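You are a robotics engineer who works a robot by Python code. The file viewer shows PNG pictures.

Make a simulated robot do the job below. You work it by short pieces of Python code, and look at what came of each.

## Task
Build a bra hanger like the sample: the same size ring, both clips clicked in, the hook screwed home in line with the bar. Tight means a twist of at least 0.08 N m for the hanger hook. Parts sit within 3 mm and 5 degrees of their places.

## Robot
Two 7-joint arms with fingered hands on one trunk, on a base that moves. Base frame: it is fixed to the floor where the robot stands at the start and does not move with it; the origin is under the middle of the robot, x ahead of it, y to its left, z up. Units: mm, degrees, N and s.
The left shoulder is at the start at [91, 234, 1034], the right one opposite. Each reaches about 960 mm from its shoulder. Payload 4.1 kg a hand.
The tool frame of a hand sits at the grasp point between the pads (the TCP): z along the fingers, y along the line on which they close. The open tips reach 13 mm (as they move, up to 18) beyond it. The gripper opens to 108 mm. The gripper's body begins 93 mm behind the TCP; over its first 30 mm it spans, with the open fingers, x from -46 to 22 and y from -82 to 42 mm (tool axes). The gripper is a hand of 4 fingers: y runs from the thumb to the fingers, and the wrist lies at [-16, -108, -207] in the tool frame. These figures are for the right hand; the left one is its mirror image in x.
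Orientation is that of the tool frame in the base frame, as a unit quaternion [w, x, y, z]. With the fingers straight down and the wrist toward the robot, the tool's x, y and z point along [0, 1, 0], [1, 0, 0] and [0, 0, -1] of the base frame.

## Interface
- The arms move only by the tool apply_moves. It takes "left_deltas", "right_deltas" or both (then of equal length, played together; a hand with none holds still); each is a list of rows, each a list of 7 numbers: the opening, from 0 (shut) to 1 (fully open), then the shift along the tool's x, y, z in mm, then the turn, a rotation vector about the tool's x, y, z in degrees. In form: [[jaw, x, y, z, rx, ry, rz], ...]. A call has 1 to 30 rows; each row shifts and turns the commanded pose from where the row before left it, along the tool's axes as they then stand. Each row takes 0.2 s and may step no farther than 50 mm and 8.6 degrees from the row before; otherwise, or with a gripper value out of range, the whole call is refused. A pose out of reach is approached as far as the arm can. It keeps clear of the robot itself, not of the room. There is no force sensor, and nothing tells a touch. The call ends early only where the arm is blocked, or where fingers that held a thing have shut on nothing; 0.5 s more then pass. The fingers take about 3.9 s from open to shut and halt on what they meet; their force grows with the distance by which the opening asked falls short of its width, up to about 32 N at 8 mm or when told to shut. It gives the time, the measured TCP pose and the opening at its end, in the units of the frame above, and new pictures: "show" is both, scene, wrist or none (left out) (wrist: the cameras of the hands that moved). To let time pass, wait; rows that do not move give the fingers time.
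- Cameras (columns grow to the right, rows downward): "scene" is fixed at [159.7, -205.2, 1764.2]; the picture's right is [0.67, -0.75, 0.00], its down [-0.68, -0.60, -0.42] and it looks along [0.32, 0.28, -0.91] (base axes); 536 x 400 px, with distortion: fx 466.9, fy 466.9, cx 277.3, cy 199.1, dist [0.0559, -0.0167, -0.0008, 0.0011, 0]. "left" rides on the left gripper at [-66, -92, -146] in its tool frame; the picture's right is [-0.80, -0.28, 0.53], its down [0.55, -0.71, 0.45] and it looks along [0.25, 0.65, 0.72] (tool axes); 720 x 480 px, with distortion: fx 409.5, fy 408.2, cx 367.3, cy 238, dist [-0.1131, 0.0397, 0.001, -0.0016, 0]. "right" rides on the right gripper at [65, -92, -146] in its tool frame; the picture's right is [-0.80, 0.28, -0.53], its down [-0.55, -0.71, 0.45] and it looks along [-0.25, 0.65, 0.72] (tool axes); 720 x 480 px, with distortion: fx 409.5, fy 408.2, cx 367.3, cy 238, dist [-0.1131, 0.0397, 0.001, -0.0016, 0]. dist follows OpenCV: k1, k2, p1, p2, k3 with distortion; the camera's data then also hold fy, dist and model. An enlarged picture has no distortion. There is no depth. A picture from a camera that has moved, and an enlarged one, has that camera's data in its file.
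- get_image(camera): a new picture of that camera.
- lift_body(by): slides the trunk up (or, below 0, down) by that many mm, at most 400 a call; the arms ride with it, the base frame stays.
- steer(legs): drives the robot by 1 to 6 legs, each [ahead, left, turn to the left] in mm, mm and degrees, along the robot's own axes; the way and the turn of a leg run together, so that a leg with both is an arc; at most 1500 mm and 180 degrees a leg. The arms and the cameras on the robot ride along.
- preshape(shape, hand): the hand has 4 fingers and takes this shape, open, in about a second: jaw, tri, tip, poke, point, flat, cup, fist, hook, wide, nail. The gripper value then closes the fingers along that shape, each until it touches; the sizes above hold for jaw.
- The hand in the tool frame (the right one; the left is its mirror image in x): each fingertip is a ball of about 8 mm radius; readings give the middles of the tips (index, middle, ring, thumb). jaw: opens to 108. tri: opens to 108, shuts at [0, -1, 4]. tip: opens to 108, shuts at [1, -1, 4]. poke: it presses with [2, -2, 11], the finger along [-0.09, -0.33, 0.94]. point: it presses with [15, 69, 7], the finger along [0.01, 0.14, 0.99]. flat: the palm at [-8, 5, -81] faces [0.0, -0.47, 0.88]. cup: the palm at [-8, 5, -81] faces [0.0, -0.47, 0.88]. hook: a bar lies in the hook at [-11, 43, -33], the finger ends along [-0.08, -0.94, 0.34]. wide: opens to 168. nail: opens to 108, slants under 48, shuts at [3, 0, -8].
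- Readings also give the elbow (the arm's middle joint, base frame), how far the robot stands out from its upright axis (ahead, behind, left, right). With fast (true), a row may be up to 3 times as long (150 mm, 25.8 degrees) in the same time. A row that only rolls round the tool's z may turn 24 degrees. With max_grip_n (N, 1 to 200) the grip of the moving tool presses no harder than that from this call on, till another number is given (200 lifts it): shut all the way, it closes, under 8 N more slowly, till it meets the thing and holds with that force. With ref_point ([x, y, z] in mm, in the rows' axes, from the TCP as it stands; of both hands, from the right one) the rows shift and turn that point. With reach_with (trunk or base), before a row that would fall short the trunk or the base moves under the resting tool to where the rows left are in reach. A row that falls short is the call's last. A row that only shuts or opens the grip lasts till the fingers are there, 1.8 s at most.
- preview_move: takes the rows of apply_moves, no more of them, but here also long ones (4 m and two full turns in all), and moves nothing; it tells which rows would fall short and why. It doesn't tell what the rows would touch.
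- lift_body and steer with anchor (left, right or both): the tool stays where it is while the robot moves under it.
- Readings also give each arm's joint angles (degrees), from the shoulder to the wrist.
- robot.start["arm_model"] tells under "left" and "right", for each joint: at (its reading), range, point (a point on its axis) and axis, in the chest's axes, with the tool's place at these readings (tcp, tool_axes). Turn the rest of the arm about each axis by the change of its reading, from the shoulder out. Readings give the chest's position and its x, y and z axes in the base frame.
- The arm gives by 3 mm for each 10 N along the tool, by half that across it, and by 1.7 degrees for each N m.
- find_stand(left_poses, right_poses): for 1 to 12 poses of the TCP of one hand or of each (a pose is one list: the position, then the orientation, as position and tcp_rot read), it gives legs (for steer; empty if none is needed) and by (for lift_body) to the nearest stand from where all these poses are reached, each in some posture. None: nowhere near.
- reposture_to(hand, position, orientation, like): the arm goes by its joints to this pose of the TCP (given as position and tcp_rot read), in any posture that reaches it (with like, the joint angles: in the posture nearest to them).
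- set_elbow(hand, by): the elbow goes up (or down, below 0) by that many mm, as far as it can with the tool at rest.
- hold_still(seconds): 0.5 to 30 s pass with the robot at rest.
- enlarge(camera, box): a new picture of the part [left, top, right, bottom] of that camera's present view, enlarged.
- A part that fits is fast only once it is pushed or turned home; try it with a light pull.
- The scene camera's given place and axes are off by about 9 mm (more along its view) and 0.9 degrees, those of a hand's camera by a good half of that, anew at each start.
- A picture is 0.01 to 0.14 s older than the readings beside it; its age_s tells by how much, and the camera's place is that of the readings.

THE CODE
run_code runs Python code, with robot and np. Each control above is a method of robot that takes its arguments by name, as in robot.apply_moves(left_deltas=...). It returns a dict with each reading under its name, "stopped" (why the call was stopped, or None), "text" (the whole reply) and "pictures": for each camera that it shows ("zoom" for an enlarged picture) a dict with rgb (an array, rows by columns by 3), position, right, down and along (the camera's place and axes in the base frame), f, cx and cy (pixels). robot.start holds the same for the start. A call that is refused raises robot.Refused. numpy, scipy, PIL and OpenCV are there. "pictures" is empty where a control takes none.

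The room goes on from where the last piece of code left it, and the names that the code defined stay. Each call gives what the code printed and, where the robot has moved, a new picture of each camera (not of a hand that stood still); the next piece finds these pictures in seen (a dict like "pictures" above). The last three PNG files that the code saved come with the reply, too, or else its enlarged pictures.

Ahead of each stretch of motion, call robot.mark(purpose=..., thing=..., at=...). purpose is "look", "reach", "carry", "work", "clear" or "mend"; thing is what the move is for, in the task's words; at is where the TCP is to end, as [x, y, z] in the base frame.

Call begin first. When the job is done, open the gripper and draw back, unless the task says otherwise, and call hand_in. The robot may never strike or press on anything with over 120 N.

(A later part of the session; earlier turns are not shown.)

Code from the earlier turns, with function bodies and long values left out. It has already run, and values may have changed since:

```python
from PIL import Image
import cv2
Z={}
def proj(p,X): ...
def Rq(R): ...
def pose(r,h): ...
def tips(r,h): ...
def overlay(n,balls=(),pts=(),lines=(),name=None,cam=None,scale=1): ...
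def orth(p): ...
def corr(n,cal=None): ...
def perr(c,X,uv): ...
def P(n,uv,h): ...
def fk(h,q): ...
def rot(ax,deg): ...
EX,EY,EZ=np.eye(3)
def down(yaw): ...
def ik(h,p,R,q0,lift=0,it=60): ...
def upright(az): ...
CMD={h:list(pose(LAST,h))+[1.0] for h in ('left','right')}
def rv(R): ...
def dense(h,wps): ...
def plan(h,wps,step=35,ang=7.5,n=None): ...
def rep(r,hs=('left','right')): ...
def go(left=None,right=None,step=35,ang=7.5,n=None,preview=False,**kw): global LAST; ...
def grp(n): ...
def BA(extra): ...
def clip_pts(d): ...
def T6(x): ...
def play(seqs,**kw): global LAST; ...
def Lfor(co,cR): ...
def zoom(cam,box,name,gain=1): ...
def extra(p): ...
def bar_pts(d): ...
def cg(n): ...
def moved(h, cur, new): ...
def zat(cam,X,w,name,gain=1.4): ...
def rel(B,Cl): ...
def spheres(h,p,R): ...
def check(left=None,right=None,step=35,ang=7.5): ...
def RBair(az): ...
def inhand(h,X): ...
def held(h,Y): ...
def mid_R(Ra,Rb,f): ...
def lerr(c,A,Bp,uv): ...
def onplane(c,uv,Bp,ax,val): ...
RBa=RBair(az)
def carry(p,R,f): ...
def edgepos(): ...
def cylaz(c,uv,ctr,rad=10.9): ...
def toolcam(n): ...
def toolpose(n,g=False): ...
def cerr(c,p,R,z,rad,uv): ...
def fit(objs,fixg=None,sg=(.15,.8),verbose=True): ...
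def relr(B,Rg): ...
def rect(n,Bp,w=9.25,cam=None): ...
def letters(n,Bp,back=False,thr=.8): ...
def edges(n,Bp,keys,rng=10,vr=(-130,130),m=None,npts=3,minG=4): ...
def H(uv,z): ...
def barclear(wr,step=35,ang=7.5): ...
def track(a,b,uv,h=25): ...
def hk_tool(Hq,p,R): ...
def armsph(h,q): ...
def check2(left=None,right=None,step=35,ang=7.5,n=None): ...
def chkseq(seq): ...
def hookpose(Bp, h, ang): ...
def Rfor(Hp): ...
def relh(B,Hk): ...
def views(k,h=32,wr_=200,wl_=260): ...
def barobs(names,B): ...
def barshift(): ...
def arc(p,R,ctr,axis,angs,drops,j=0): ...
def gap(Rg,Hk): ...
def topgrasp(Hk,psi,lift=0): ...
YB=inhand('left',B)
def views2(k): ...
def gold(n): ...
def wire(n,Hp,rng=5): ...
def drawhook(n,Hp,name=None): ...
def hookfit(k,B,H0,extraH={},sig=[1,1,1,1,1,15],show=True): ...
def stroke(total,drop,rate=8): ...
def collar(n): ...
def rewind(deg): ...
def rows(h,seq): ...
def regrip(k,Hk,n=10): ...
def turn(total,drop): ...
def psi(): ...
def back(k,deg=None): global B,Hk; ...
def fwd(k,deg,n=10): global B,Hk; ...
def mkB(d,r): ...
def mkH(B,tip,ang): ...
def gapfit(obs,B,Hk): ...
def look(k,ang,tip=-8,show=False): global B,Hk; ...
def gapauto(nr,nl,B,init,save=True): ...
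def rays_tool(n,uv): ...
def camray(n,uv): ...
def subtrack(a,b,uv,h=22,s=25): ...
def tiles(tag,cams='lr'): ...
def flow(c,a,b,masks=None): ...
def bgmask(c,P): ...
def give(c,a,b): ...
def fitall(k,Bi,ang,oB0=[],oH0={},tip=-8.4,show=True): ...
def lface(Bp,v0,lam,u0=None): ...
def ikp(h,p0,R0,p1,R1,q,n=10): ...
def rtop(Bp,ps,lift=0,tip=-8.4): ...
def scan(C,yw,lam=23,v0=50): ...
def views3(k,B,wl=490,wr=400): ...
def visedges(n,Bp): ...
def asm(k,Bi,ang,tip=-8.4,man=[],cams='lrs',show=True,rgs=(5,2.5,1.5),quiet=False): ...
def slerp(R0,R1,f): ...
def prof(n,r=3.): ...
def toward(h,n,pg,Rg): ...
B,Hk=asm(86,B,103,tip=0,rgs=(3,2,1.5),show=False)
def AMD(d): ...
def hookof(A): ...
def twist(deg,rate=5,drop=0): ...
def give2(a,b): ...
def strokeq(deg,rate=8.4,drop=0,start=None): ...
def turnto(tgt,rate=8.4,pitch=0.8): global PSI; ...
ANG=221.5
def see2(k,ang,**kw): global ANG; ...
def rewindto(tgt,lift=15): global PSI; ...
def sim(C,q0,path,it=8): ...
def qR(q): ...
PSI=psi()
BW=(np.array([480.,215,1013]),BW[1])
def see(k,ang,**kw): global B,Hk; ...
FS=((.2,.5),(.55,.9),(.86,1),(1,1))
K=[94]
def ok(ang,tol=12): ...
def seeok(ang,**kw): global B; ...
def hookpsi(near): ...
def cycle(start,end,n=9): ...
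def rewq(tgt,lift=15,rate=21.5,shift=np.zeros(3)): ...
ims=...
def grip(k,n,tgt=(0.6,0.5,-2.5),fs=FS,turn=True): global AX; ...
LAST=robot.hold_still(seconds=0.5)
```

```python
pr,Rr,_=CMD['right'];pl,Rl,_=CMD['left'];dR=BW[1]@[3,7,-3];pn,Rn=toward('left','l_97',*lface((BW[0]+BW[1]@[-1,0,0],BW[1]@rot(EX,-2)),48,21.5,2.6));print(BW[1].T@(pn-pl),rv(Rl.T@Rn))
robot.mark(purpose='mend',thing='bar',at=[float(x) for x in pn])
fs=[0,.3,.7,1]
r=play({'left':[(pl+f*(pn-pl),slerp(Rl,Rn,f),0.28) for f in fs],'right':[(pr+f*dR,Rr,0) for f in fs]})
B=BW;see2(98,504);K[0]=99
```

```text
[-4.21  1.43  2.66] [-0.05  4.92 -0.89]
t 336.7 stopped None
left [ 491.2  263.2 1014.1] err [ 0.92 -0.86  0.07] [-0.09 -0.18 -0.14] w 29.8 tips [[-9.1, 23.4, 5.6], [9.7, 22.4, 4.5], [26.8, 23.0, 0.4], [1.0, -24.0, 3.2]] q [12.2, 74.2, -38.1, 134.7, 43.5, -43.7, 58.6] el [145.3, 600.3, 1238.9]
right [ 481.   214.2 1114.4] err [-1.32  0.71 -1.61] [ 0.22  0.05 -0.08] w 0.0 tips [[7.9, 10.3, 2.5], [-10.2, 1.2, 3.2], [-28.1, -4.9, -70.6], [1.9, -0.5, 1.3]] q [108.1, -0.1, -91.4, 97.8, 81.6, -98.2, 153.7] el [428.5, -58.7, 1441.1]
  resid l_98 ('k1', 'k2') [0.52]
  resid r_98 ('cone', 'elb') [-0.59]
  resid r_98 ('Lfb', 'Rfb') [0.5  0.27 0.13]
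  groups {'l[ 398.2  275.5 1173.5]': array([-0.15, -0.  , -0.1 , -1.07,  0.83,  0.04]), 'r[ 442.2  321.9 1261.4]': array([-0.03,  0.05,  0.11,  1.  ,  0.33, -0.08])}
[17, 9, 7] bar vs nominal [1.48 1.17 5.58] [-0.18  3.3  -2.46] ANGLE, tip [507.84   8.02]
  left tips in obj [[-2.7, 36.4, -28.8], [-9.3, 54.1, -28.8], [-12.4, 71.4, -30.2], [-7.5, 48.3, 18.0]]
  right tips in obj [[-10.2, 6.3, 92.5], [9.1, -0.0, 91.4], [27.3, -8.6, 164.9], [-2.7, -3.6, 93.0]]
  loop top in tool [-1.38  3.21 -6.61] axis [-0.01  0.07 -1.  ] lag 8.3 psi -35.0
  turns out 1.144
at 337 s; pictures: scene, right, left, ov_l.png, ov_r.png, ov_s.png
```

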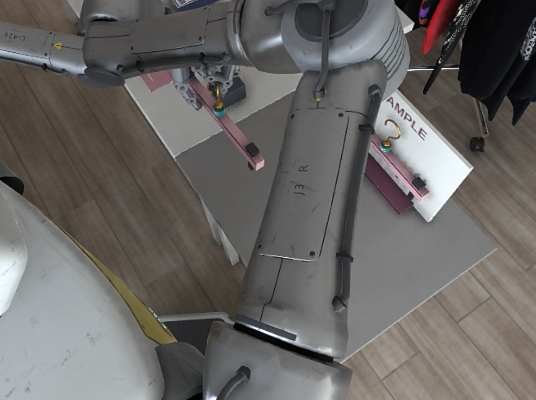

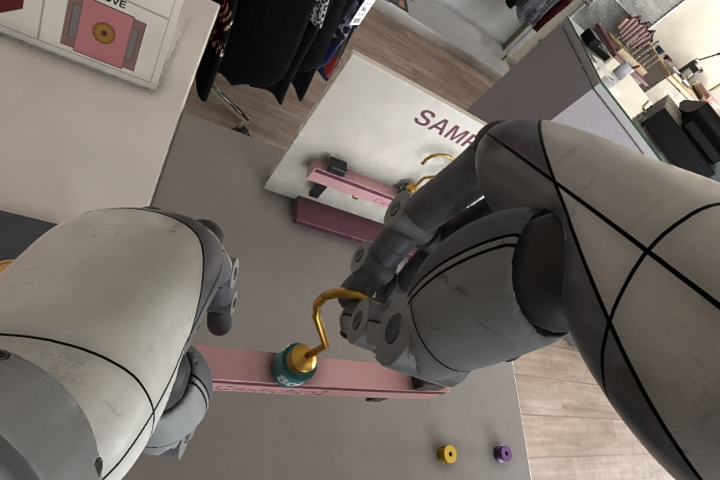

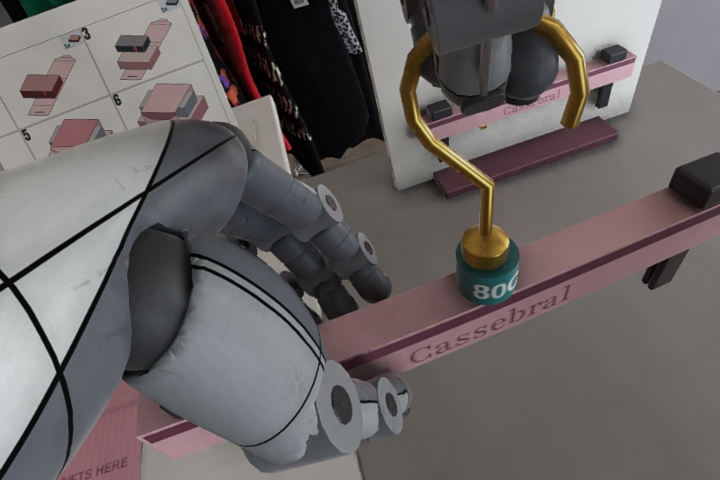

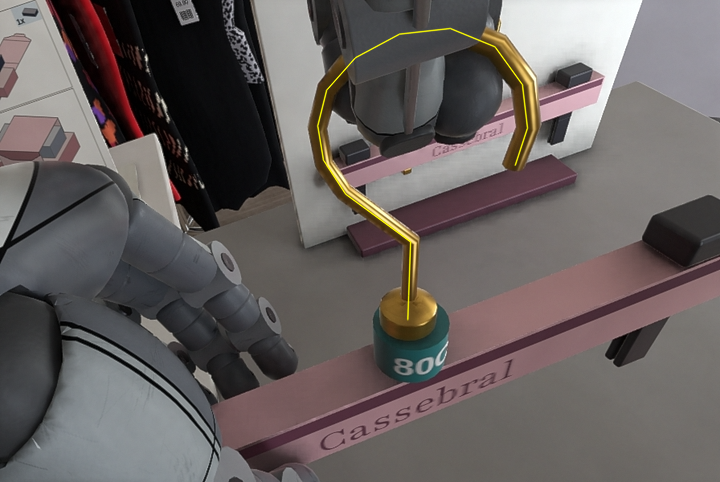

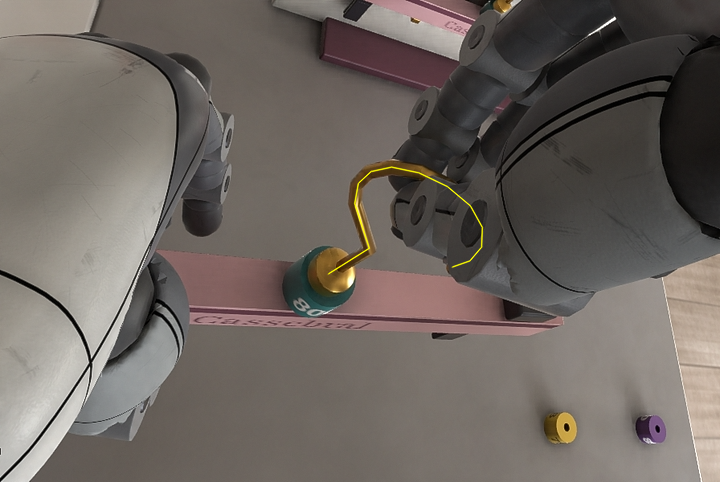

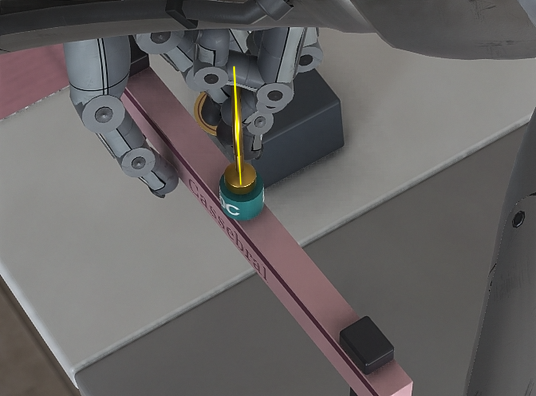

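```python
Bt=(B[0]+B[1]@[0,0,-2.5],B[1]@rot(EY,-2))
pn,Rn=toward('left','l_98',*lface(Bt,48,21,2.8));pl,Rl,_=CMD['left'];print(BW[1].T@(pn-pl),rv(Rl.T@Rn))
sl=[(pl+f*(pn-pl),slerp(Rl,Rn,f),0.26) for f in (.3,.75,1,1)]+[(pn,Rn,0)]
chkseq({'left':sl,'right':[tuple(CMD['right'])]*5})
r=play({'left':sl},max_grip_n=200)
see2(99,508);K[0]=100
```

```text
[ 5.7  -0.05  3.  ] [ 0.69  2.77 -2.4 ]
hands / hand-bar / arm-bar / joint margin / board / table
[[ 10   4   0   0   0]
 [ 57  56  56  56  56]
 [207 209 209 209 209]
 [ 19  19  19  19  19]
 [260 260 260 260 260]
 [324 324 324 324 324]]
[119.  -1. -99.  97.  91. -87. 153.]
t 339.8 stopped None
left [ 487.7  265.  1019.8] err [0.38 0.41 0.07] [-0.19 -0.33 -0.26] w 11.2 tips [[-8.0, 12.1, 2.3], [8.7, 10.7, 4.4], [28.4, 10.0, -0.1], [-0.1, -15.7, 3.2]] q [13.2, 74.0, -38.2, 136.7, 41.2, -49.2, 61.8] el [150.6, 598.4, 1236.8]
  resid r_99 ('cone', 'elb') [-1.2]
  resid r_99 ('Lfb', 'Rfb') [2.63 2.34 2.09]
  resid r_99 ('Lbt', 'Rbt') [-0.92 -1.17 -1.28]
  resid s_99 ('cone', 'elb') [0.5]
  resid s_99 ('k7', 'k8') [0.53]
  groups {'l[ 397.6  267.2 1181.8]': array([-0.02, -0.08,  0.03,  0.08,  0.94,  0.68]), 'r[ 442.2  321.8 1261.4]': array([-0.16,  0.03, -0.08,  0.68, -0.34, -0.76])}
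[16, 8, 7] bar vs nominal [2.19 1.64 1.33] [ 3.75  1.04 -2.48] ANGLE, tip [506.13 -22.77]
  left tips in obj [[3.3, 40.1, -13.9], [-4.6, 55.0, -13.6], [-7.4, 75.0, -14.4], [-0.5, 49.2, 13.3]]
  right tips in obj [[-9.0, 4.7, 90.8], [9.3, -1.0, 91.2], [25.7, -7.6, 165.3], [-2.6, -4.1, 92.7]]
  loop top in tool [-1.39  3.52 -7.01] axis [-0.03  0.03 -1.  ] lag 6.1 psi -35.0
  turns out 1.139
at 340 s; pictures: scene, left, ov_l.png, ov_r.png, ov_s.png
```

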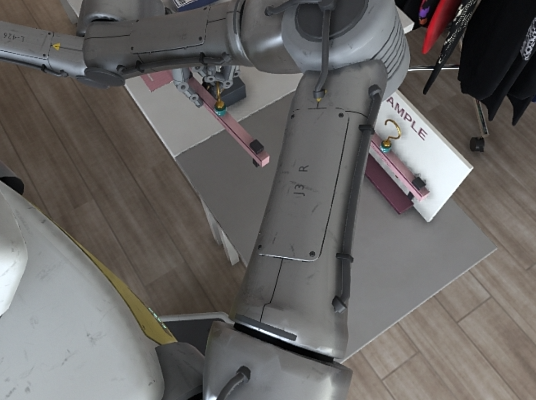

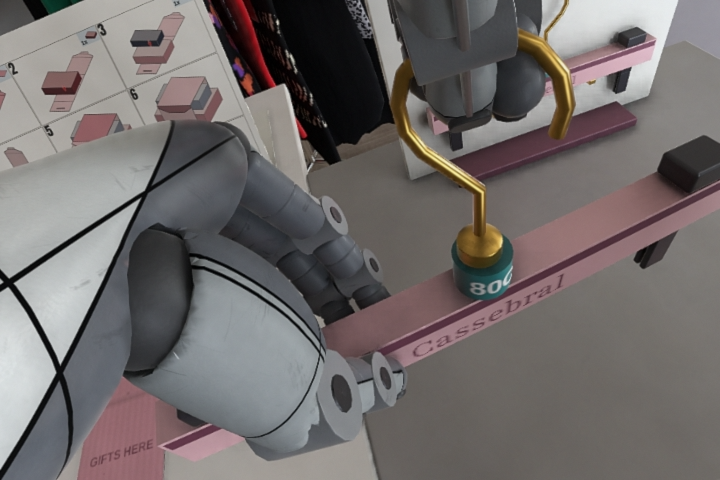

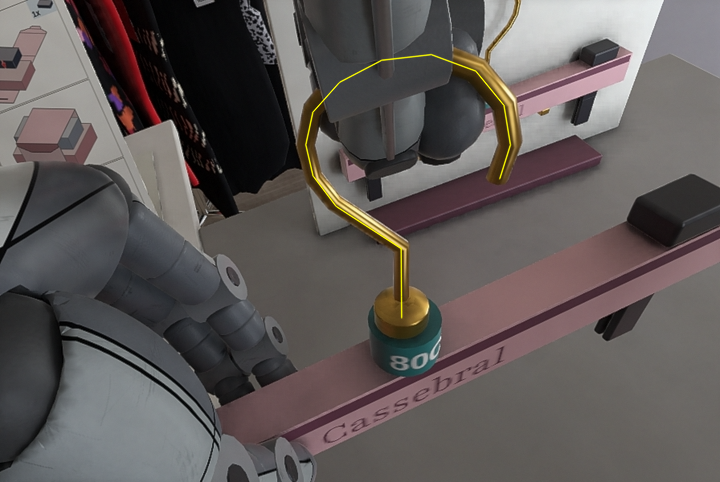

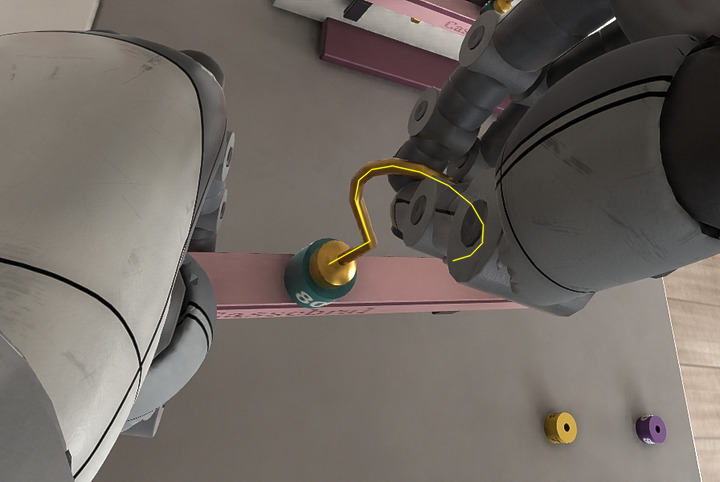

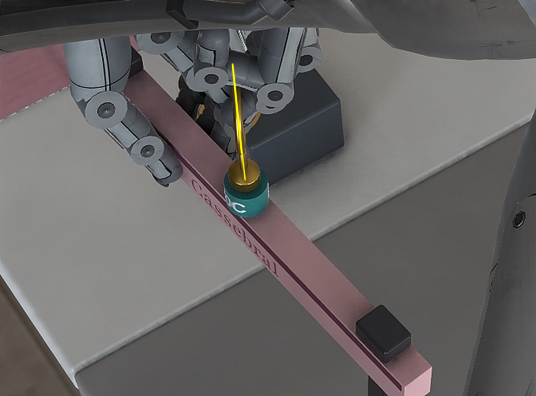

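```python
top=Hk[0]+Hk[1]@[0,0,101.2];Rt=BW[1]@rot(EZ,2.2);D=Rt@B[1].T;Bt=(top+D@(B[0]-top),Rt);print(BW[1].T@(Bt[0]-BW[0]))
PSI=psi();pr,Rr,_=CMD['right'];AX=np.array([-0.5,2.,0])
sq=strokeq(PSI-188,8.4,-0.5);print(len(sq))
sl=[]
for f in list(prof(4,2))+[1]*(len(sq)-4):
    Df=slerp(np.eye(3),D,f);sl.append((top+Df@(CMD['left'][0]-top),Df@CMD['left'][1],0))
chkseq({'left':sl,'right':sq})
def pair(l,r_):
    a,ra=spheres('left',*l[:2]);b,rb=spheres('right',*r_[:2]);Dm=np.linalg.norm(a[:,None]-b[None],axis=2)-ra[:,None]-rb[None];return round(Dm.min()),tuple(int(i) for i in np.unravel_index(Dm.argmin(),Dm.shape))
print([pair(a,b) for a,b in list(zip(sl,sq))[::3]])
print(robot.preview_move(left_deltas=rows('left',sl),right_deltas=rows('right',sq))['text'][:200])
```

```text
[ 2.15 -7.05 -0.76]
29
hands / hand-bar / arm-bar / joint margin / board / table
[[  1   6  16  23  29  38  38  34  30  27  24  23  21  21  22  23  20  18  18  18  16  16  17  19  22  27  32  33  34]
 [ 56  57  58  58  56  55  54  52  51  49  48  47  47  46  46  47  48  49  50  52  53  55  57  58  58  57  55  55  54]
 [205 197 186 177 170 163 158 153 149 147 146 147 147 150 155 164 175 184 192 198 203 208 213 219 219 217 217 218 219]
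 [ 21  23  26  28  31  32  30  29  29  28  29  29  30  31  33  35  38  42  43  40  38  35  32  29  25  20  15  13  12]
 [259 259 258 256 254 252 251 250 251 253 255 259 263 268 273 279 275 270 266 263 260 258 256 256 256 257 257 255 254]
 [324 324 324 324 324 324 324 324 324 324 324 324 324 324 324 324 324 324 324 324 324 324 324 324 324 325 325 325 325]]
[  95.   -4.  -69.   57.  122. -103. -105.]
[(4, (12, 13)), (25, (13, 9)), (38, (8, 0)), (27, (8, 2)), (21, (8, 2)), (23, (8, 5)), (18, (8, 5)), (16, (10, 5)), (22, (10, 5)), (33, (13, 4))]
every row is in reach
left fingertips at the last pose, as now bent (base frame): [[499.0, 244.0, 1016.0], [503.0, 259.0, 1008.0], [507.0, 277.0, 1005.0], [474.0, 258.0, 1013.0]]
right fingertips at t
at 340 s; pictures: scene
```

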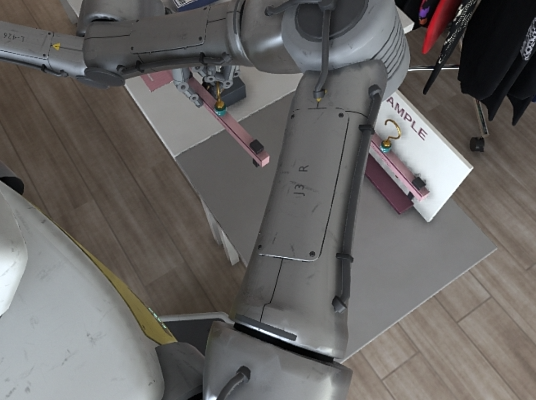

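```python
robot.mark(purpose='mend',thing='hook',at=[float(x) for x in sq[-1][0]])
r=play({'left':sl,'right':sq});PSI=188
BW=(Bt[0],Bt[1]@rot(EZ,-1));BN0=BW
seeok(ANG+223-2)
```

```text
t 346.1 stopped None
left [ 491.   253.8 1015.3] err [ 0.22 -1.44 -0.43] [-0.33 -0.34  0.17] w 10.9 tips [[-6.2, 11.9, 3.6], [9.7, 10.3, 3.6], [27.5, 8.6, 0.3], [-0.3, -17.8, 2.7]] q [13.3, 74.1, -38.7, 134.2, 46.7, -42.1, 56.7] el [150.6, 598.4, 1236.8]
right [ 482.6  212.1 1116.7] err [-3.12  0.38  0.19] [ 0.18 -0.04  0.03] w 0.0 tips [[7.4, 8.9, 3.3], [-10.1, 0.0, 2.9], [-28.1, -4.9, -70.6], [1.9, -0.5, 1.3]] q [106.1, -4.3, -115.5, 42.2, -20.1, 93.6, 42.4] el [425.6, -48.8, 1406.2]
[14, 13, 6] bar vs nominal [-0.03 -0.15 -1.3 ] [ 2.72 -0.37  1.98] ANGLE, tip [721.47  70.17]
  left tips in obj [[1.4, 40.4, -13.4], [-4.1, 55.4, -13.5], [-7.1, 73.3, -13.8], [0.5, 49.6, 15.5]]
  right tips in obj [[-9.3, 4.1, 89.9], [9.9, 0.1, 91.4], [24.4, -0.2, 165.8], [-1.7, -3.5, 92.3]]
  loop top in tool [-1.11  2.36 -7.47] axis [-0.05 -0.01 -1.  ] lag 15.0 psi -172.0
  turns out 1.737
at 346 s; pictures: scene, right, left, ov_l.png, ov_r.png, ov_s.png
```

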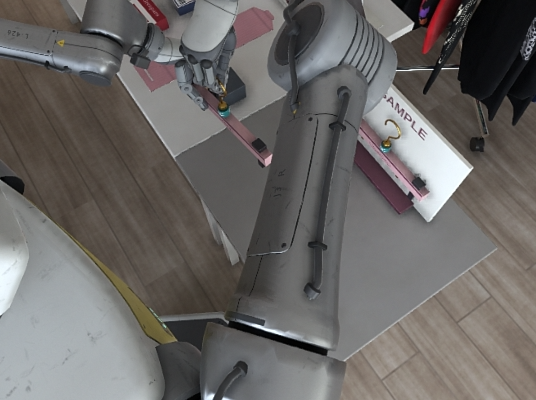

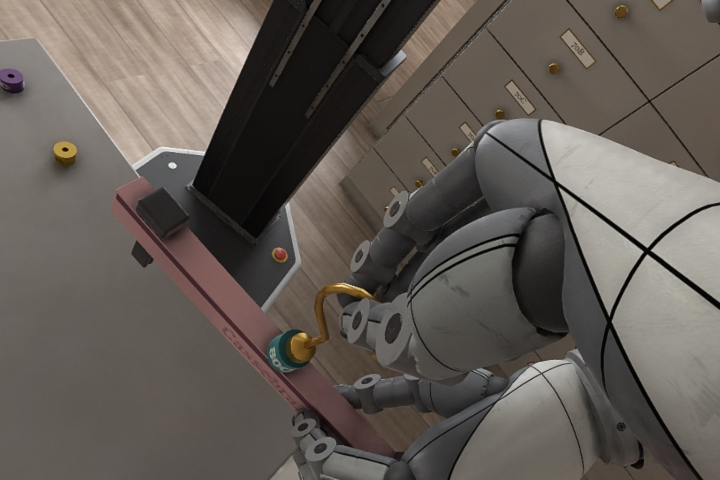

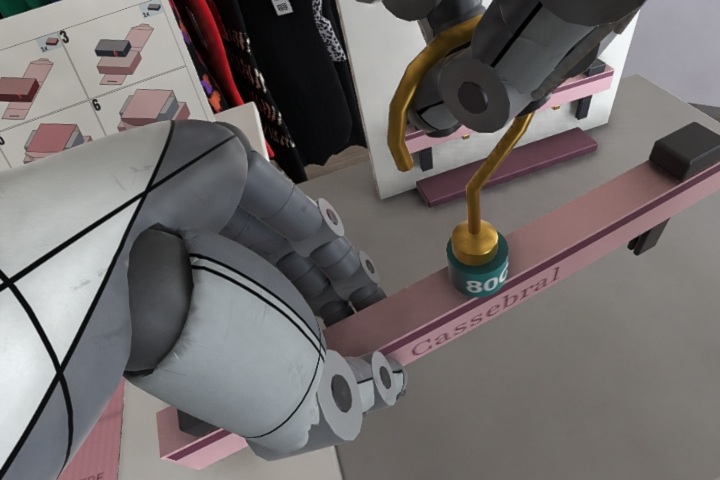

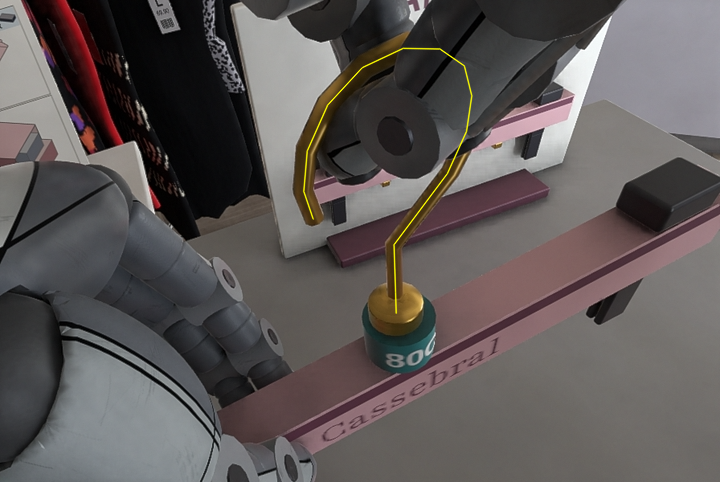

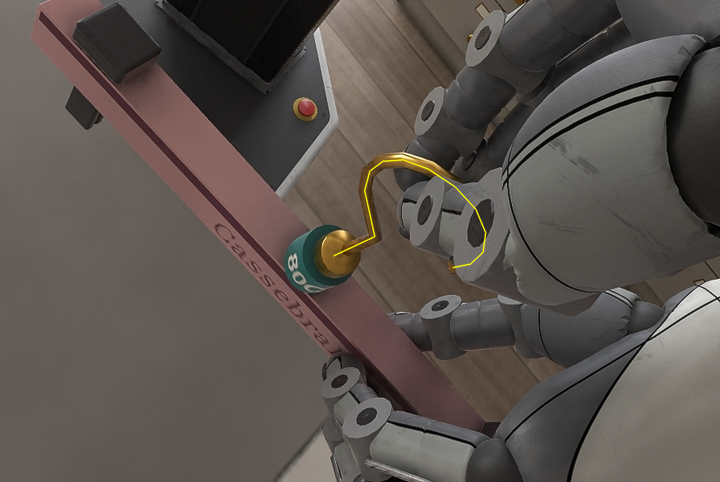

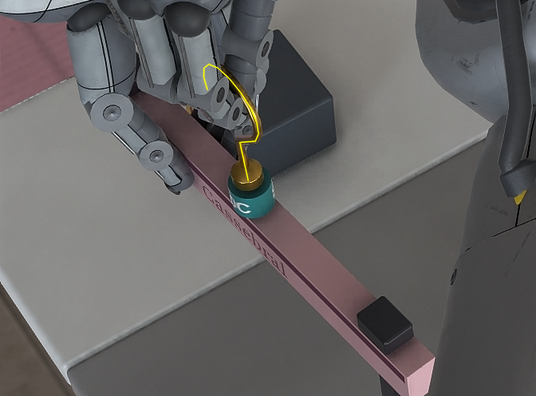

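```python
rewindto(48,21)
print(LAST['text'].split('right_elbow')[1][:200])
assert LAST['right_joint angles'][5]<0 and 'out of reach' not in LAST['text']
def elbow(z):
    global LAST,PSI
    r=robot.set_elbow(hand='right',by=float(z-LAST['right_elbow'][2]));LAST=r
    print('elbow',r['right_elbow'],r['right_joint angles'],np.array(r['right_position'])-CMD['right'][0],rv(qR(r['right_tcp_rot'])@CMD['right'][1].T))
elbow(1370)
print(robot.preview_move(right_deltas=[[0.2,0,0,0,0,0,0]])['text'],CMD['right'][0]+np.array(LAST['right_fingertips'])@CMD['right'][1].T)
seeok(ANG)
```

```text
t 350.2 stopped None
right [ 485.4  211.1 1137.4] err [-0.34 -0.62 -0.11] [0.31 0.08 3.1 ] w 22.1 tips [[9.0, 18.1, 3.6], [-10.0, 19.0, 3.6], [-26.6, -8.2, -59.5], [-1.1, -19.9, 3.2]] q [134.1, 12.0, -131.6, 109.7, 15.0, -14.6, 143.9] el [374.2, -97.7, 1604.4]
  rate 14
: [374.2, -97.7, 1604.4]
right hand out of reach, approached as far as the arm can: row 15 (row 15: the arm would meet the robot's body; short by 0.0 mm and 3.0 degrees)
right joints allow a turn abou
Traceback (most recent call last):
  File "code197", line 3, in <module>
    assert LAST['right_joint angles'][5]<0 and 'out of reach' not in LAST['text']
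           ^^^^^^^^^^^^^^^^^^^^^^^^^^^^^^^^^^^^^^^^^^^^^^^^^^^^^^^^^^^^^^^^^^^^^^
AssertionError
at 350 s; pictures: scene, right
```

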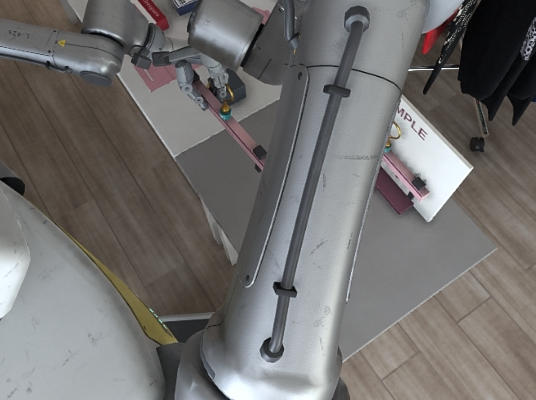

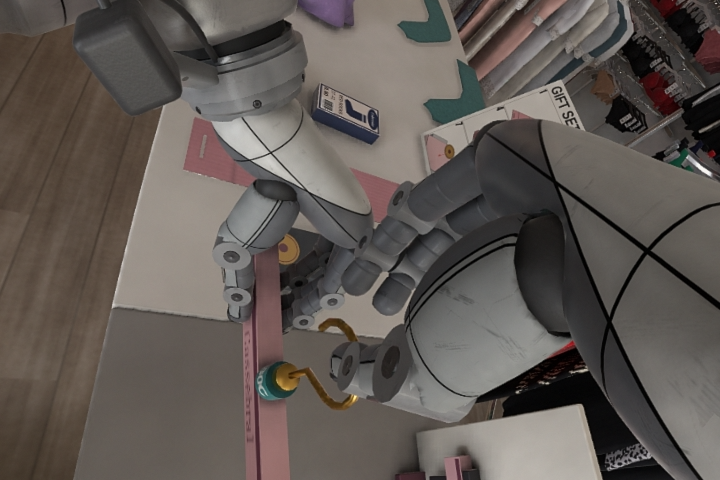

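```python
def elbow(z):
    global LAST,PSI
    r=robot.set_elbow(hand='right',by=float(z-LAST['right_elbow'][2]));LAST=r
    print('elbow',r['right_elbow'],r['right_joint angles'],np.array(r['right_position'])-CMD['right'][0],rv(qR(r['right_tcp_rot'])@CMD['right'][1].T))
elbow(1375)
CMD['right']=[np.array(LAST['right_position'],float),qR(LAST['right_tcp_rot']),0.2];PSI=psi()
seeok(ANG,show=False)
pr,Rr,_=CMD['right'];tg=hookpsi(-5);print(tg)
sq=[(pr,Rr@rot(EZ,(PSI-tg)*f),0.2) for f in prof(5,2.5)];chkseq({'left':[tuple(CMD['left'])]*5,'right':sq})
r=play({'right':sq});PSI=tg
seeok(ANG)
```

```text
elbow [476.8, -222.2, 1384.3] [91.7, 21.1, -85.8, 116.1, 50.1, -62.7, 74.7] [-1.94 -0.12 -0.81] [0.16 0.01 3.21]
[18, 17, 0] bar vs nominal [-5.65 -0.82  0.43] [-0.14  2.09 -4.53] ANGLE, tip [723.31 -47.39]
  left tips in obj [[4.7, 38.2, -13.4], [-5.0, 56.5, -13.7], [-8.3, 73.7, -14.0], [-0.1, 49.4, 15.0]]
  right tips in obj [[32.2, -1.8, 115.1], [23.3, -18.5, 116.1], [-4.7, -17.0, 181.0], [-5.5, 9.0, 117.5]]
  loop top in tool [-5.1  -9.94 19.37] axis [-0.06 -0.04 -1.  ] lag 59.3 psi 51.2
  turns out 1.743
-7.993878505323437
hands / hand-bar / arm-bar / joint margin / board / table
[[ 36  39  45  43  38]
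 [ 68  69  72  74  75]
 [166 168 176 186 192]
 [ 28  29  27  21  21]
 [261 257 257 260 262]
 [345 345 345 345 345]]
[104.   7. -89. 108.  66. -94. 132.]
t 353.6 stopped None
right [ 483.7  210.5 1137.3] err [-0.1 -1.1  0.6] [ 0.02 -0.08 -0.03] w 22.1 tips [[9.0, 18.1, 3.6], [-10.0, 19.0, 3.6], [-26.6, -8.2, -59.5], [-1.1, -19.9, 3.2]] q [99.6, 7.4, -86.4, 108.9, 62.2, -97.7, 130.6] el [456.3, -119.7, 1407.5]
[16, 15, 5] bar vs nominal [-8.57  1.35 -4.32] [ 6.76  4.78 -7.69] ANGLE, tip [724.19 104.14]
  left tips in obj [[3.0, 43.0, -13.5], [-3.8, 54.3, -14.4], [-7.8, 70.5, -14.5], [-0.7, 49.8, 15.2]]
  right tips in obj [[25.4, -8.8, 119.6], [6.6, -7.1, 121.7], [1.2, 26.3, 183.7], [20.5, 30.1, 117.9]]
  loop top in tool [-15.28  11.19  24.18] axis [-0.11  0.08 -0.99] lag -7.6 psi -8.0
  turns out 1.745
Traceback (most recent call last):
  File "code198", line 11, in <module>
    seeok(ANG)
    ~~~~~^^^^^
  File "code188", line 6, in seeok
    B=BW;see2(K[0],ang,quiet=True,**kw);K[0]+=1;ok(ang)
                                                ~~^^^^^
  File "code188", line 3, in ok
    assert abs(ANG-ang)<tol and np.abs(BW[1].T@(B[0]-BW[0])).max()<7 and np.abs(rv(BW[1].T@B[1])).max()<5,'check'
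           ^^^^^^^^^^^^^^^^^^^^^^^^^^^^^^^^^^^^^^^^^^^^^^^^^^^^^^^^^^^^^^^^^^^^^^^^^^^^^^^^^^^^^^^^^^^^^^
AssertionError: check
at 354 s; pictures: scene, right, ov_l.png, ov_r.png, ov_s.png
```

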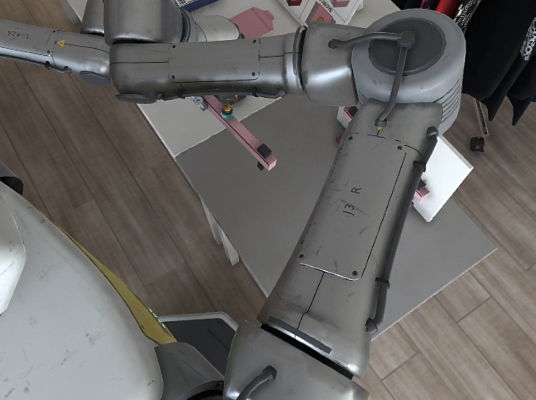

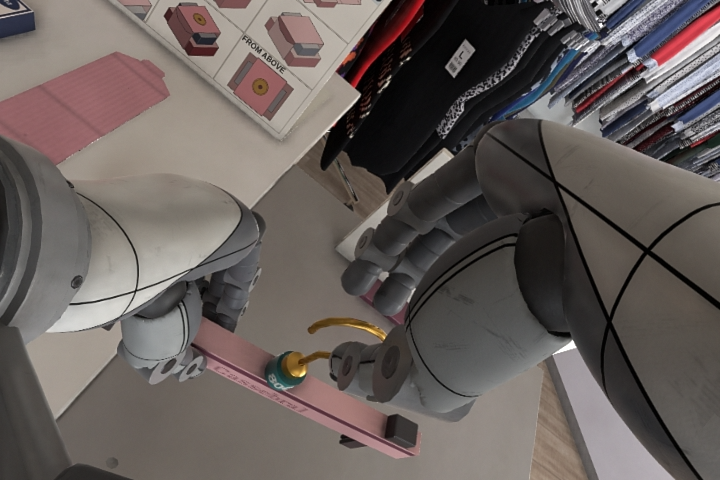

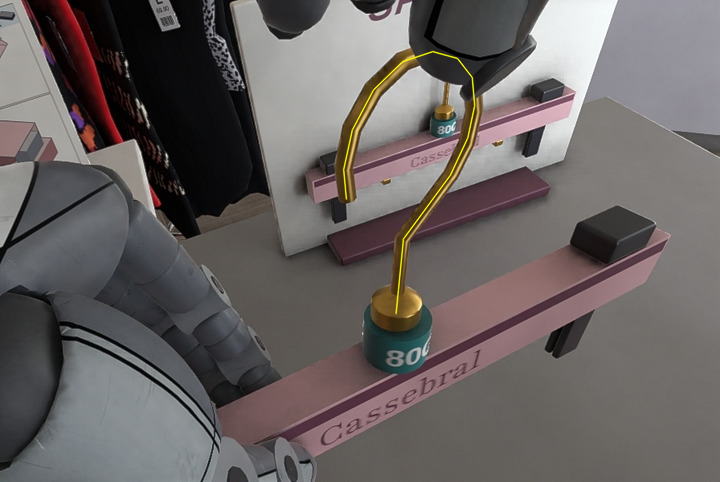

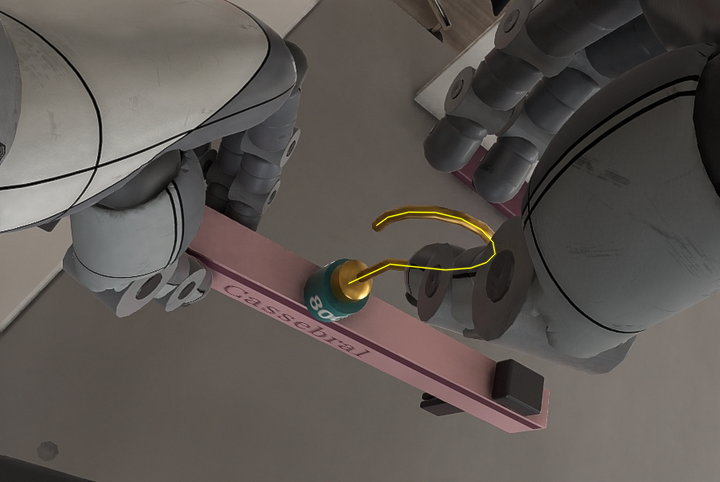

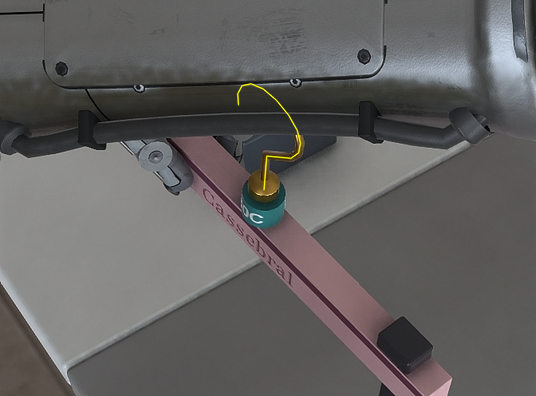

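```python
k=K[0]-1;pg,Rg=topgrasp(Hk,0,0);Rv=down(hookpsi(0));Rg=slerp(Rv,Rg,0.4);pg=Hk[0]+Hk[1]@[0,0,101.2]-Rg@[0.3,0.5,-3]
pn,Rn=toward('right','r_%d'%k,pg,Rg);pr,Rr,_=CMD['right'];d=pn-pr;print(d,rv(Rr.T@Rn))
sq=[(pr+d*[g,g,f],slerp(Rr,Rn,g),0.26) for f,g in ((.03,.2),(.12,.55),(.33,.86),(.65,1),(.9,1),(1,1))]
chkseq({'left':[tuple(CMD['left'])]*len(sq),'right':sq})
robot.mark(purpose='mend',thing='hook',at=[float(x) for x in pn])
r=play({'right':sq})
see2(K[0],ANG);K[0]+=1;print(LAST['left_fingertips'])
```

```text
[  8.3 -16.7 -27.3] [ 1.61  2.37 -7.98]
hands / hand-bar / arm-bar / joint margin / board / table
[[ 43  51  57  50  44  41]
 [ 73  68  60  51  45  42]
 [188 182 174 164 158 155]
 [ 22  26  29  30  31  30]
 [258 252 245 239 236 235]
 [344 341 335 326 319 316]]
[101.  12. -93. 113.  58. -85. 128.]
t 355.3 stopped None
right [ 492.6  194.  1108.3] err [ 0.5 -0.9 -1.1] [-0.11  0.03  0.01] w 27.8 tips [[9.6, 21.8, 3.9], [-10.4, 22.1, 3.8], [-26.6, -8.2, -59.5], [-1.2, -23.3, 2.3]] q [95.0, 12.2, -89.8, 113.1, 54.2, -90.2, 125.3] el [468.9, -161.5, 1385.1]
  groups {'l[ 401.7  275.2 1175. ]': array([ 0.04, -0.06, -0.04,  0.17,  0.13,  0.6 ]), 'r[ 403.6  253.2 1259.6]': array([-0.07, -0.04,  0.05,  0.02, -0.24, -0.59])}
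[16, 16, 0] bar vs nominal [-9.83 -1.1  -1.68] [ 2.15  4.57 -8.27] ANGLE, tip [724.35 115.95]
  left tips in obj [[6.8, 37.5, -14.1], [-4.1, 55.6, -13.6], [-9.3, 73.0, -15.1], [-0.6, 49.6, 14.9]]
  right tips in obj [[12.7, -25.7, 94.0], [-7.1, -27.6, 95.9], [-20.1, 3.9, 159.4], [-1.6, 18.4, 95.1]]
  loop top in tool [-1.62 -4.65 -3.21] axis [-0.09  0.03 -1.  ] lag 4.8 psi 0.0
  turns out 1.745
[[-10.6, 12.8, 3.3], [10.3, 9.6, 3.7], [28.0, 8.9, -0.6], [-0.3, -17.8, 2.7]]
at 355 s; pictures: scene, right, ov_l.png, ov_r.png, ov_s.png
```

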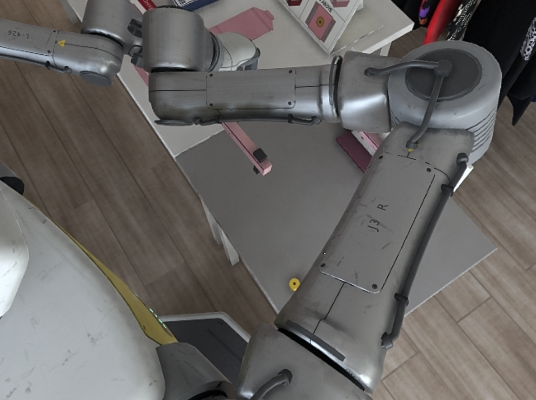

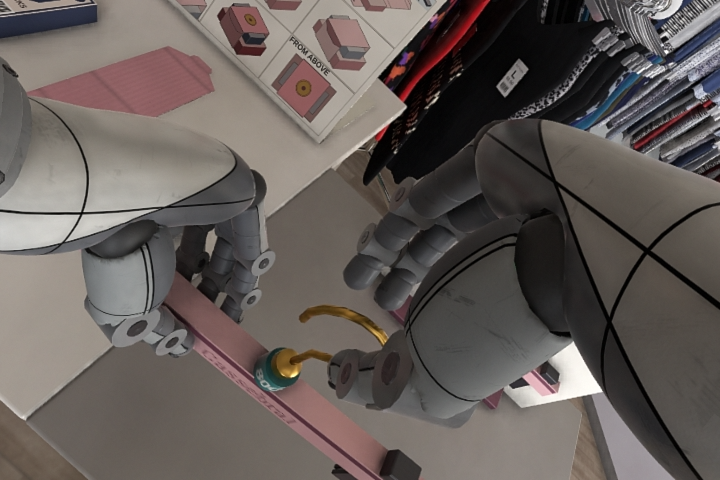

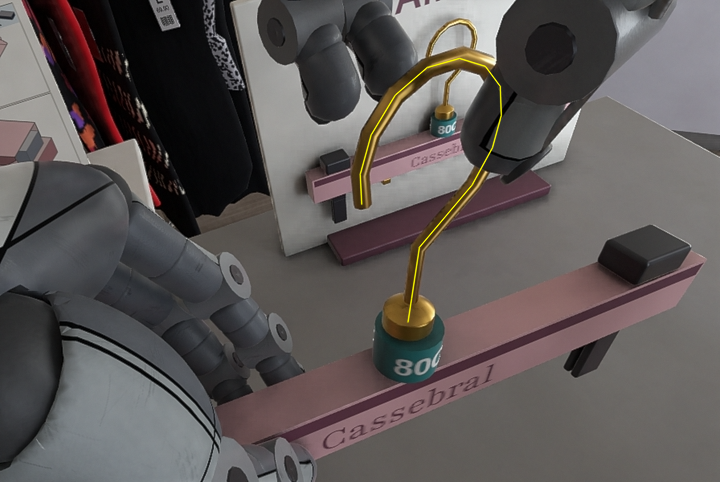

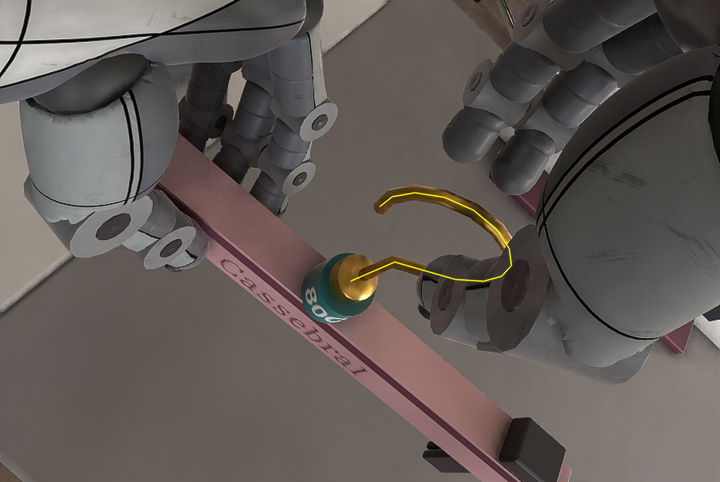

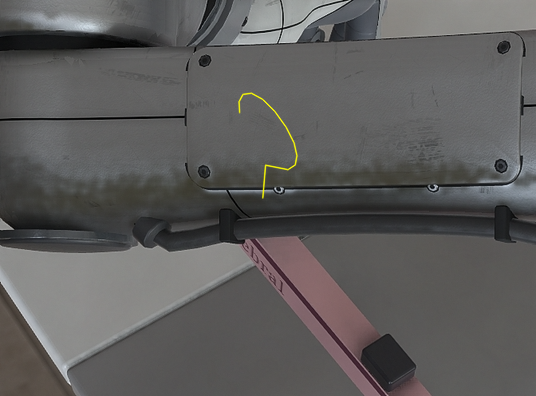

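```python
pr,Rr,_=CMD['right'];pn=pr+Rr@[-1.8,-3.5,0.5]
r=play({'right':[(pn,Rr,0.2),(pn,Rr,0)]},max_grip_n=13)
LAST=robot.hold_still(seconds=0.5)
see2(K[0],ANG);K[0]+=1;print(LAST['left_fingertips'],LAST['right_fingertips'])
```

```text
t 357.2 stopped None
right [ 488.9  193.5 1107.7] err [ 0.32  0.38 -1.21] [-0.11  0.03  0.01] w 0.0 tips [[9.6, 3.8, 4.1], [-8.7, 3.0, 2.9], [-27.8, -8.7, -61.4], [1.0, -6.8, 2.3]] q [94.9, 12.2, -89.8, 113.8, 54.2, -90.6, 125.8] el [470.7, -159.2, 1385.9]
  groups {'l[ 402.   274.7 1175. ]': array([ 0.01, -0.07, -0.01, -0.01,  0.55,  0.61]), 'r[ 399.8  252.  1258. ]': array([-0.06,  0.03,  0.02,  0.49, -0.24, -0.6 ])}
[16, 14, 0] bar vs nominal [-9.67 -1.77 -1.05] [ 1.15  4.82 -8.03] ANGLE, tip [   723.66 104719.43]
  left tips in obj [[6.0, 38.1, -13.8], [-4.3, 56.0, -13.5], [-9.3, 73.5, -14.7], [-0.4, 50.1, 14.5]]
  right tips in obj [[10.5, -3.9, 91.5], [-10.0, -4.4, 94.2], [-22.3, 6.8, 164.6], [1.0, 5.5, 94.4]]
  loop top in tool [-0.39 -1.37 -4.86] axis [-0.09  0.04 -1.  ] lag 6.5 psi 0.0
  turns out 1.744
[[-10.1, 12.3, 3.8], [10.3, 9.6, 3.7], [28.0, 8.9, -0.6], [0.0, -17.3, 2.1]] [[10.4, 3.3, 4.1], [-10.2, 1.6, 3.1], [-27.3, -8.3, -66.4], [1.8, -7.0, 1.6]]
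at 358 s; pictures: scene, right, ov_l.png, ov_r.png, ov_s.png
```

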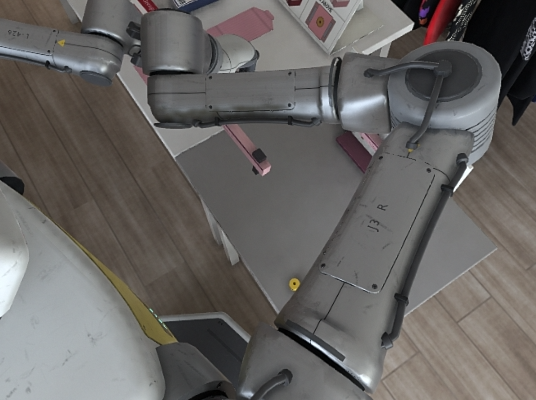

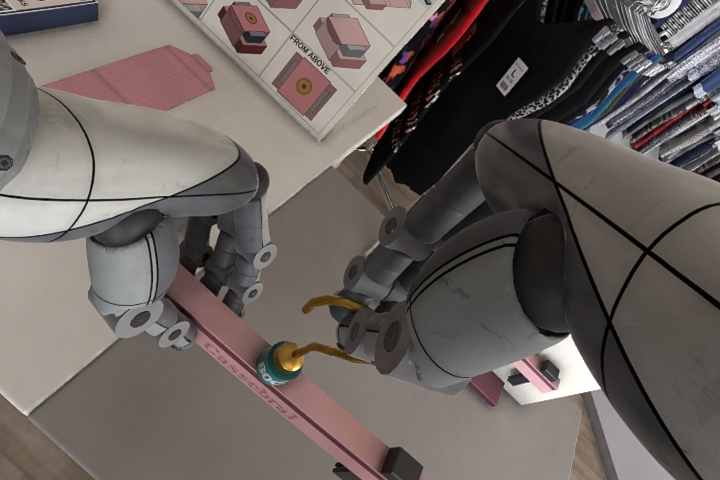

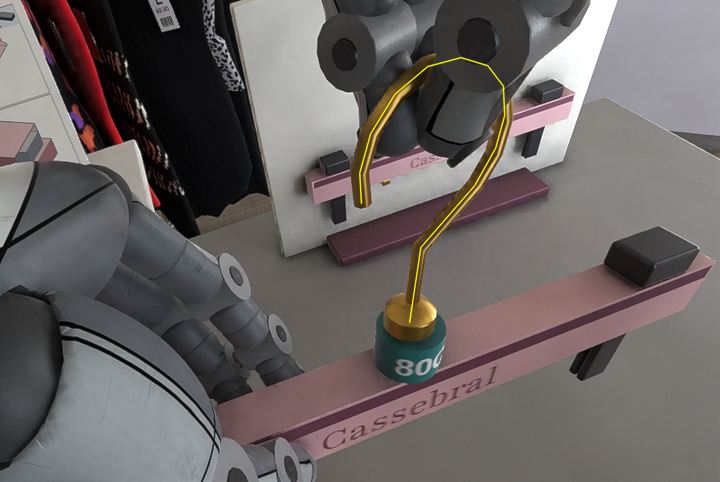

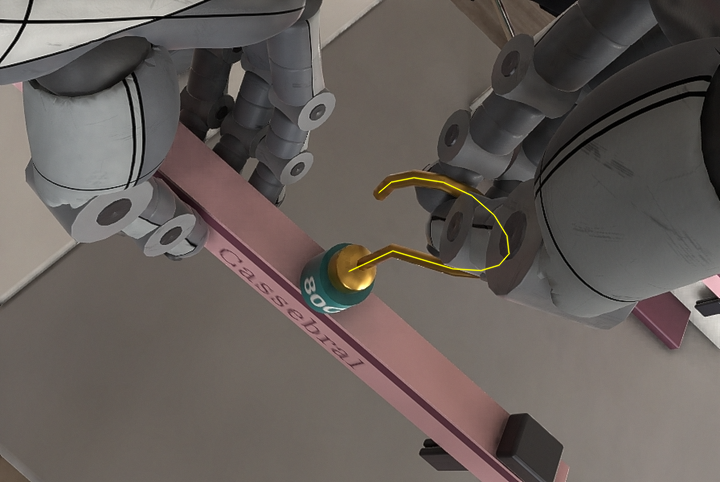

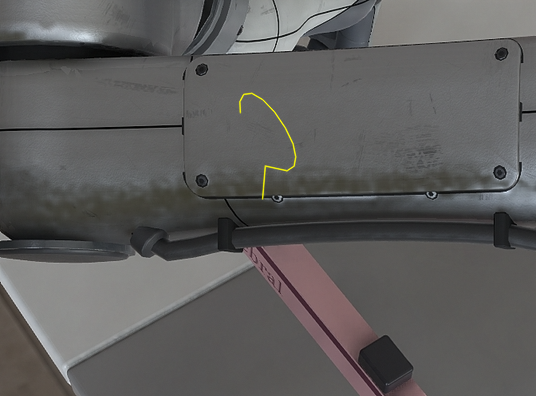

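```python
BW=(np.array([482.,208,1014]),rot(EZ,20)@RBa);BN0=BW
def lheight(Bp,v0,w0=2.5):
    return Bp[0]+Bp[1]@[1.,v0,w0],Bp[1]@np.array([[0,1.,0],[1,0,0],[0,0,-1]])
robot.mark(purpose='mend',thing='bar',at=[float(x) for x in lheight(BW,48)[0]])
pr,Rr,_=CMD['right'];pl,Rl,_=CMD['left'];top=Hk[0]+Hk[1]@[0,0,101.2];pn=pr+(BW[0]+[0,0,107.5]-top);Rn=down(psi());print(pn-pr)
fs=[0,0,.15,.45,.8,1]
r=play({'left':[(pl,Rl,0.5) for f in fs],'right':[(pr+f*(pn-pr),slerp(Rr,Rn,f),0) for f in fs]})
B=BW;see2(K[0],ANG);K[0]+=1;print(LAST['right_fingertips'],YB)
```

```text
[-4.56 16.45  9.44]
t 360.8 stopped None
left [ 490.   254.2 1014.6] err [-0.78 -1.04 -1.13] [-0.38 -0.06  0.29] w 52.8 tips [[-9.8, 34.8, 4.0], [9.5, 34.8, 4.3], [28.0, 35.4, 0.2], [3.1, -35.1, 3.3]] q [13.3, 73.7, -38.7, 133.9, 46.7, -42.3, 56.4] el [150.7, 598.4, 1238.6]
right [ 484.4  208.7 1117.5] err [ 0.38 -0.87 -0.85] [ 0.24  0.08 -0.03] w 0.0 tips [[10.6, 1.7, 4.5], [-9.1, 0.7, 2.6], [-26.7, -3.5, -70.7], [2.5, -5.5, 1.9]] q [97.6, 8.8, -89.3, 110.9, 56.7, -92.6, 125.2] el [458.4, -132.5, 1398.3]
  resid l_105 ('Lfb', 'Rfb') [ 2.7   0.41 -3.33]
  resid l_105 ('Lbt', 'Rbt') [ 1.85 -0.48 -3.56]
  resid r_105 ('Lfb', 'Rfb') [ 2.94  0.24 -3.17]
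  resid r_105 ('Lbt', 'Rbt') [ 2.55 -0.21 -3.71]
  groups {'l[ 402.   274.8 1174.6]': array([-0.03, -0.02, -0.03, -0.01,  0.29, -0.18]), 'r[ 391.6  274.3 1264.9]': array([ 0.  ,  0.05,  0.03,  0.24, -0.1 ,  0.18])}
[9, 8, 0] bar vs nominal [ 4.06 -5.53  1.77] [-1.74  1.44  2.92] ANGLE, tip [737.37 -34.04]
  left tips in obj [[-0.3, 40.2, -34.8], [-7.2, 58.1, -35.7], [-9.8, 76.9, -37.0], [-5.8, 55.1, 34.4]]
  right tips in obj [[11.3, -3.3, 89.7], [-8.3, -0.8, 90.7], [-28.7, 7.5, 162.9], [3.7, 4.5, 91.7]]
  loop top in tool [-0.42 -0.35 -7.57] axis [ 0.05  0.03 -1.  ] lag -4.5 psi 0.0
  turns out 1.782
[[10.6, 1.7, 4.5], [-9.1, 0.7, 2.6], [-26.7, -3.5, -70.7], [2.5, -5.5, 1.9]] (array([-47.5 ,   0.33,   4.92]), array([[ 0.05,  1.  , -0.  ],
       [ 1.  , -0.05,  0.02],
       [ 0.02, -0.01, -1.  ]]))
at 361 s; pictures: scene, right, left, ov_l.png, ov_r.png, ov_s.png
```

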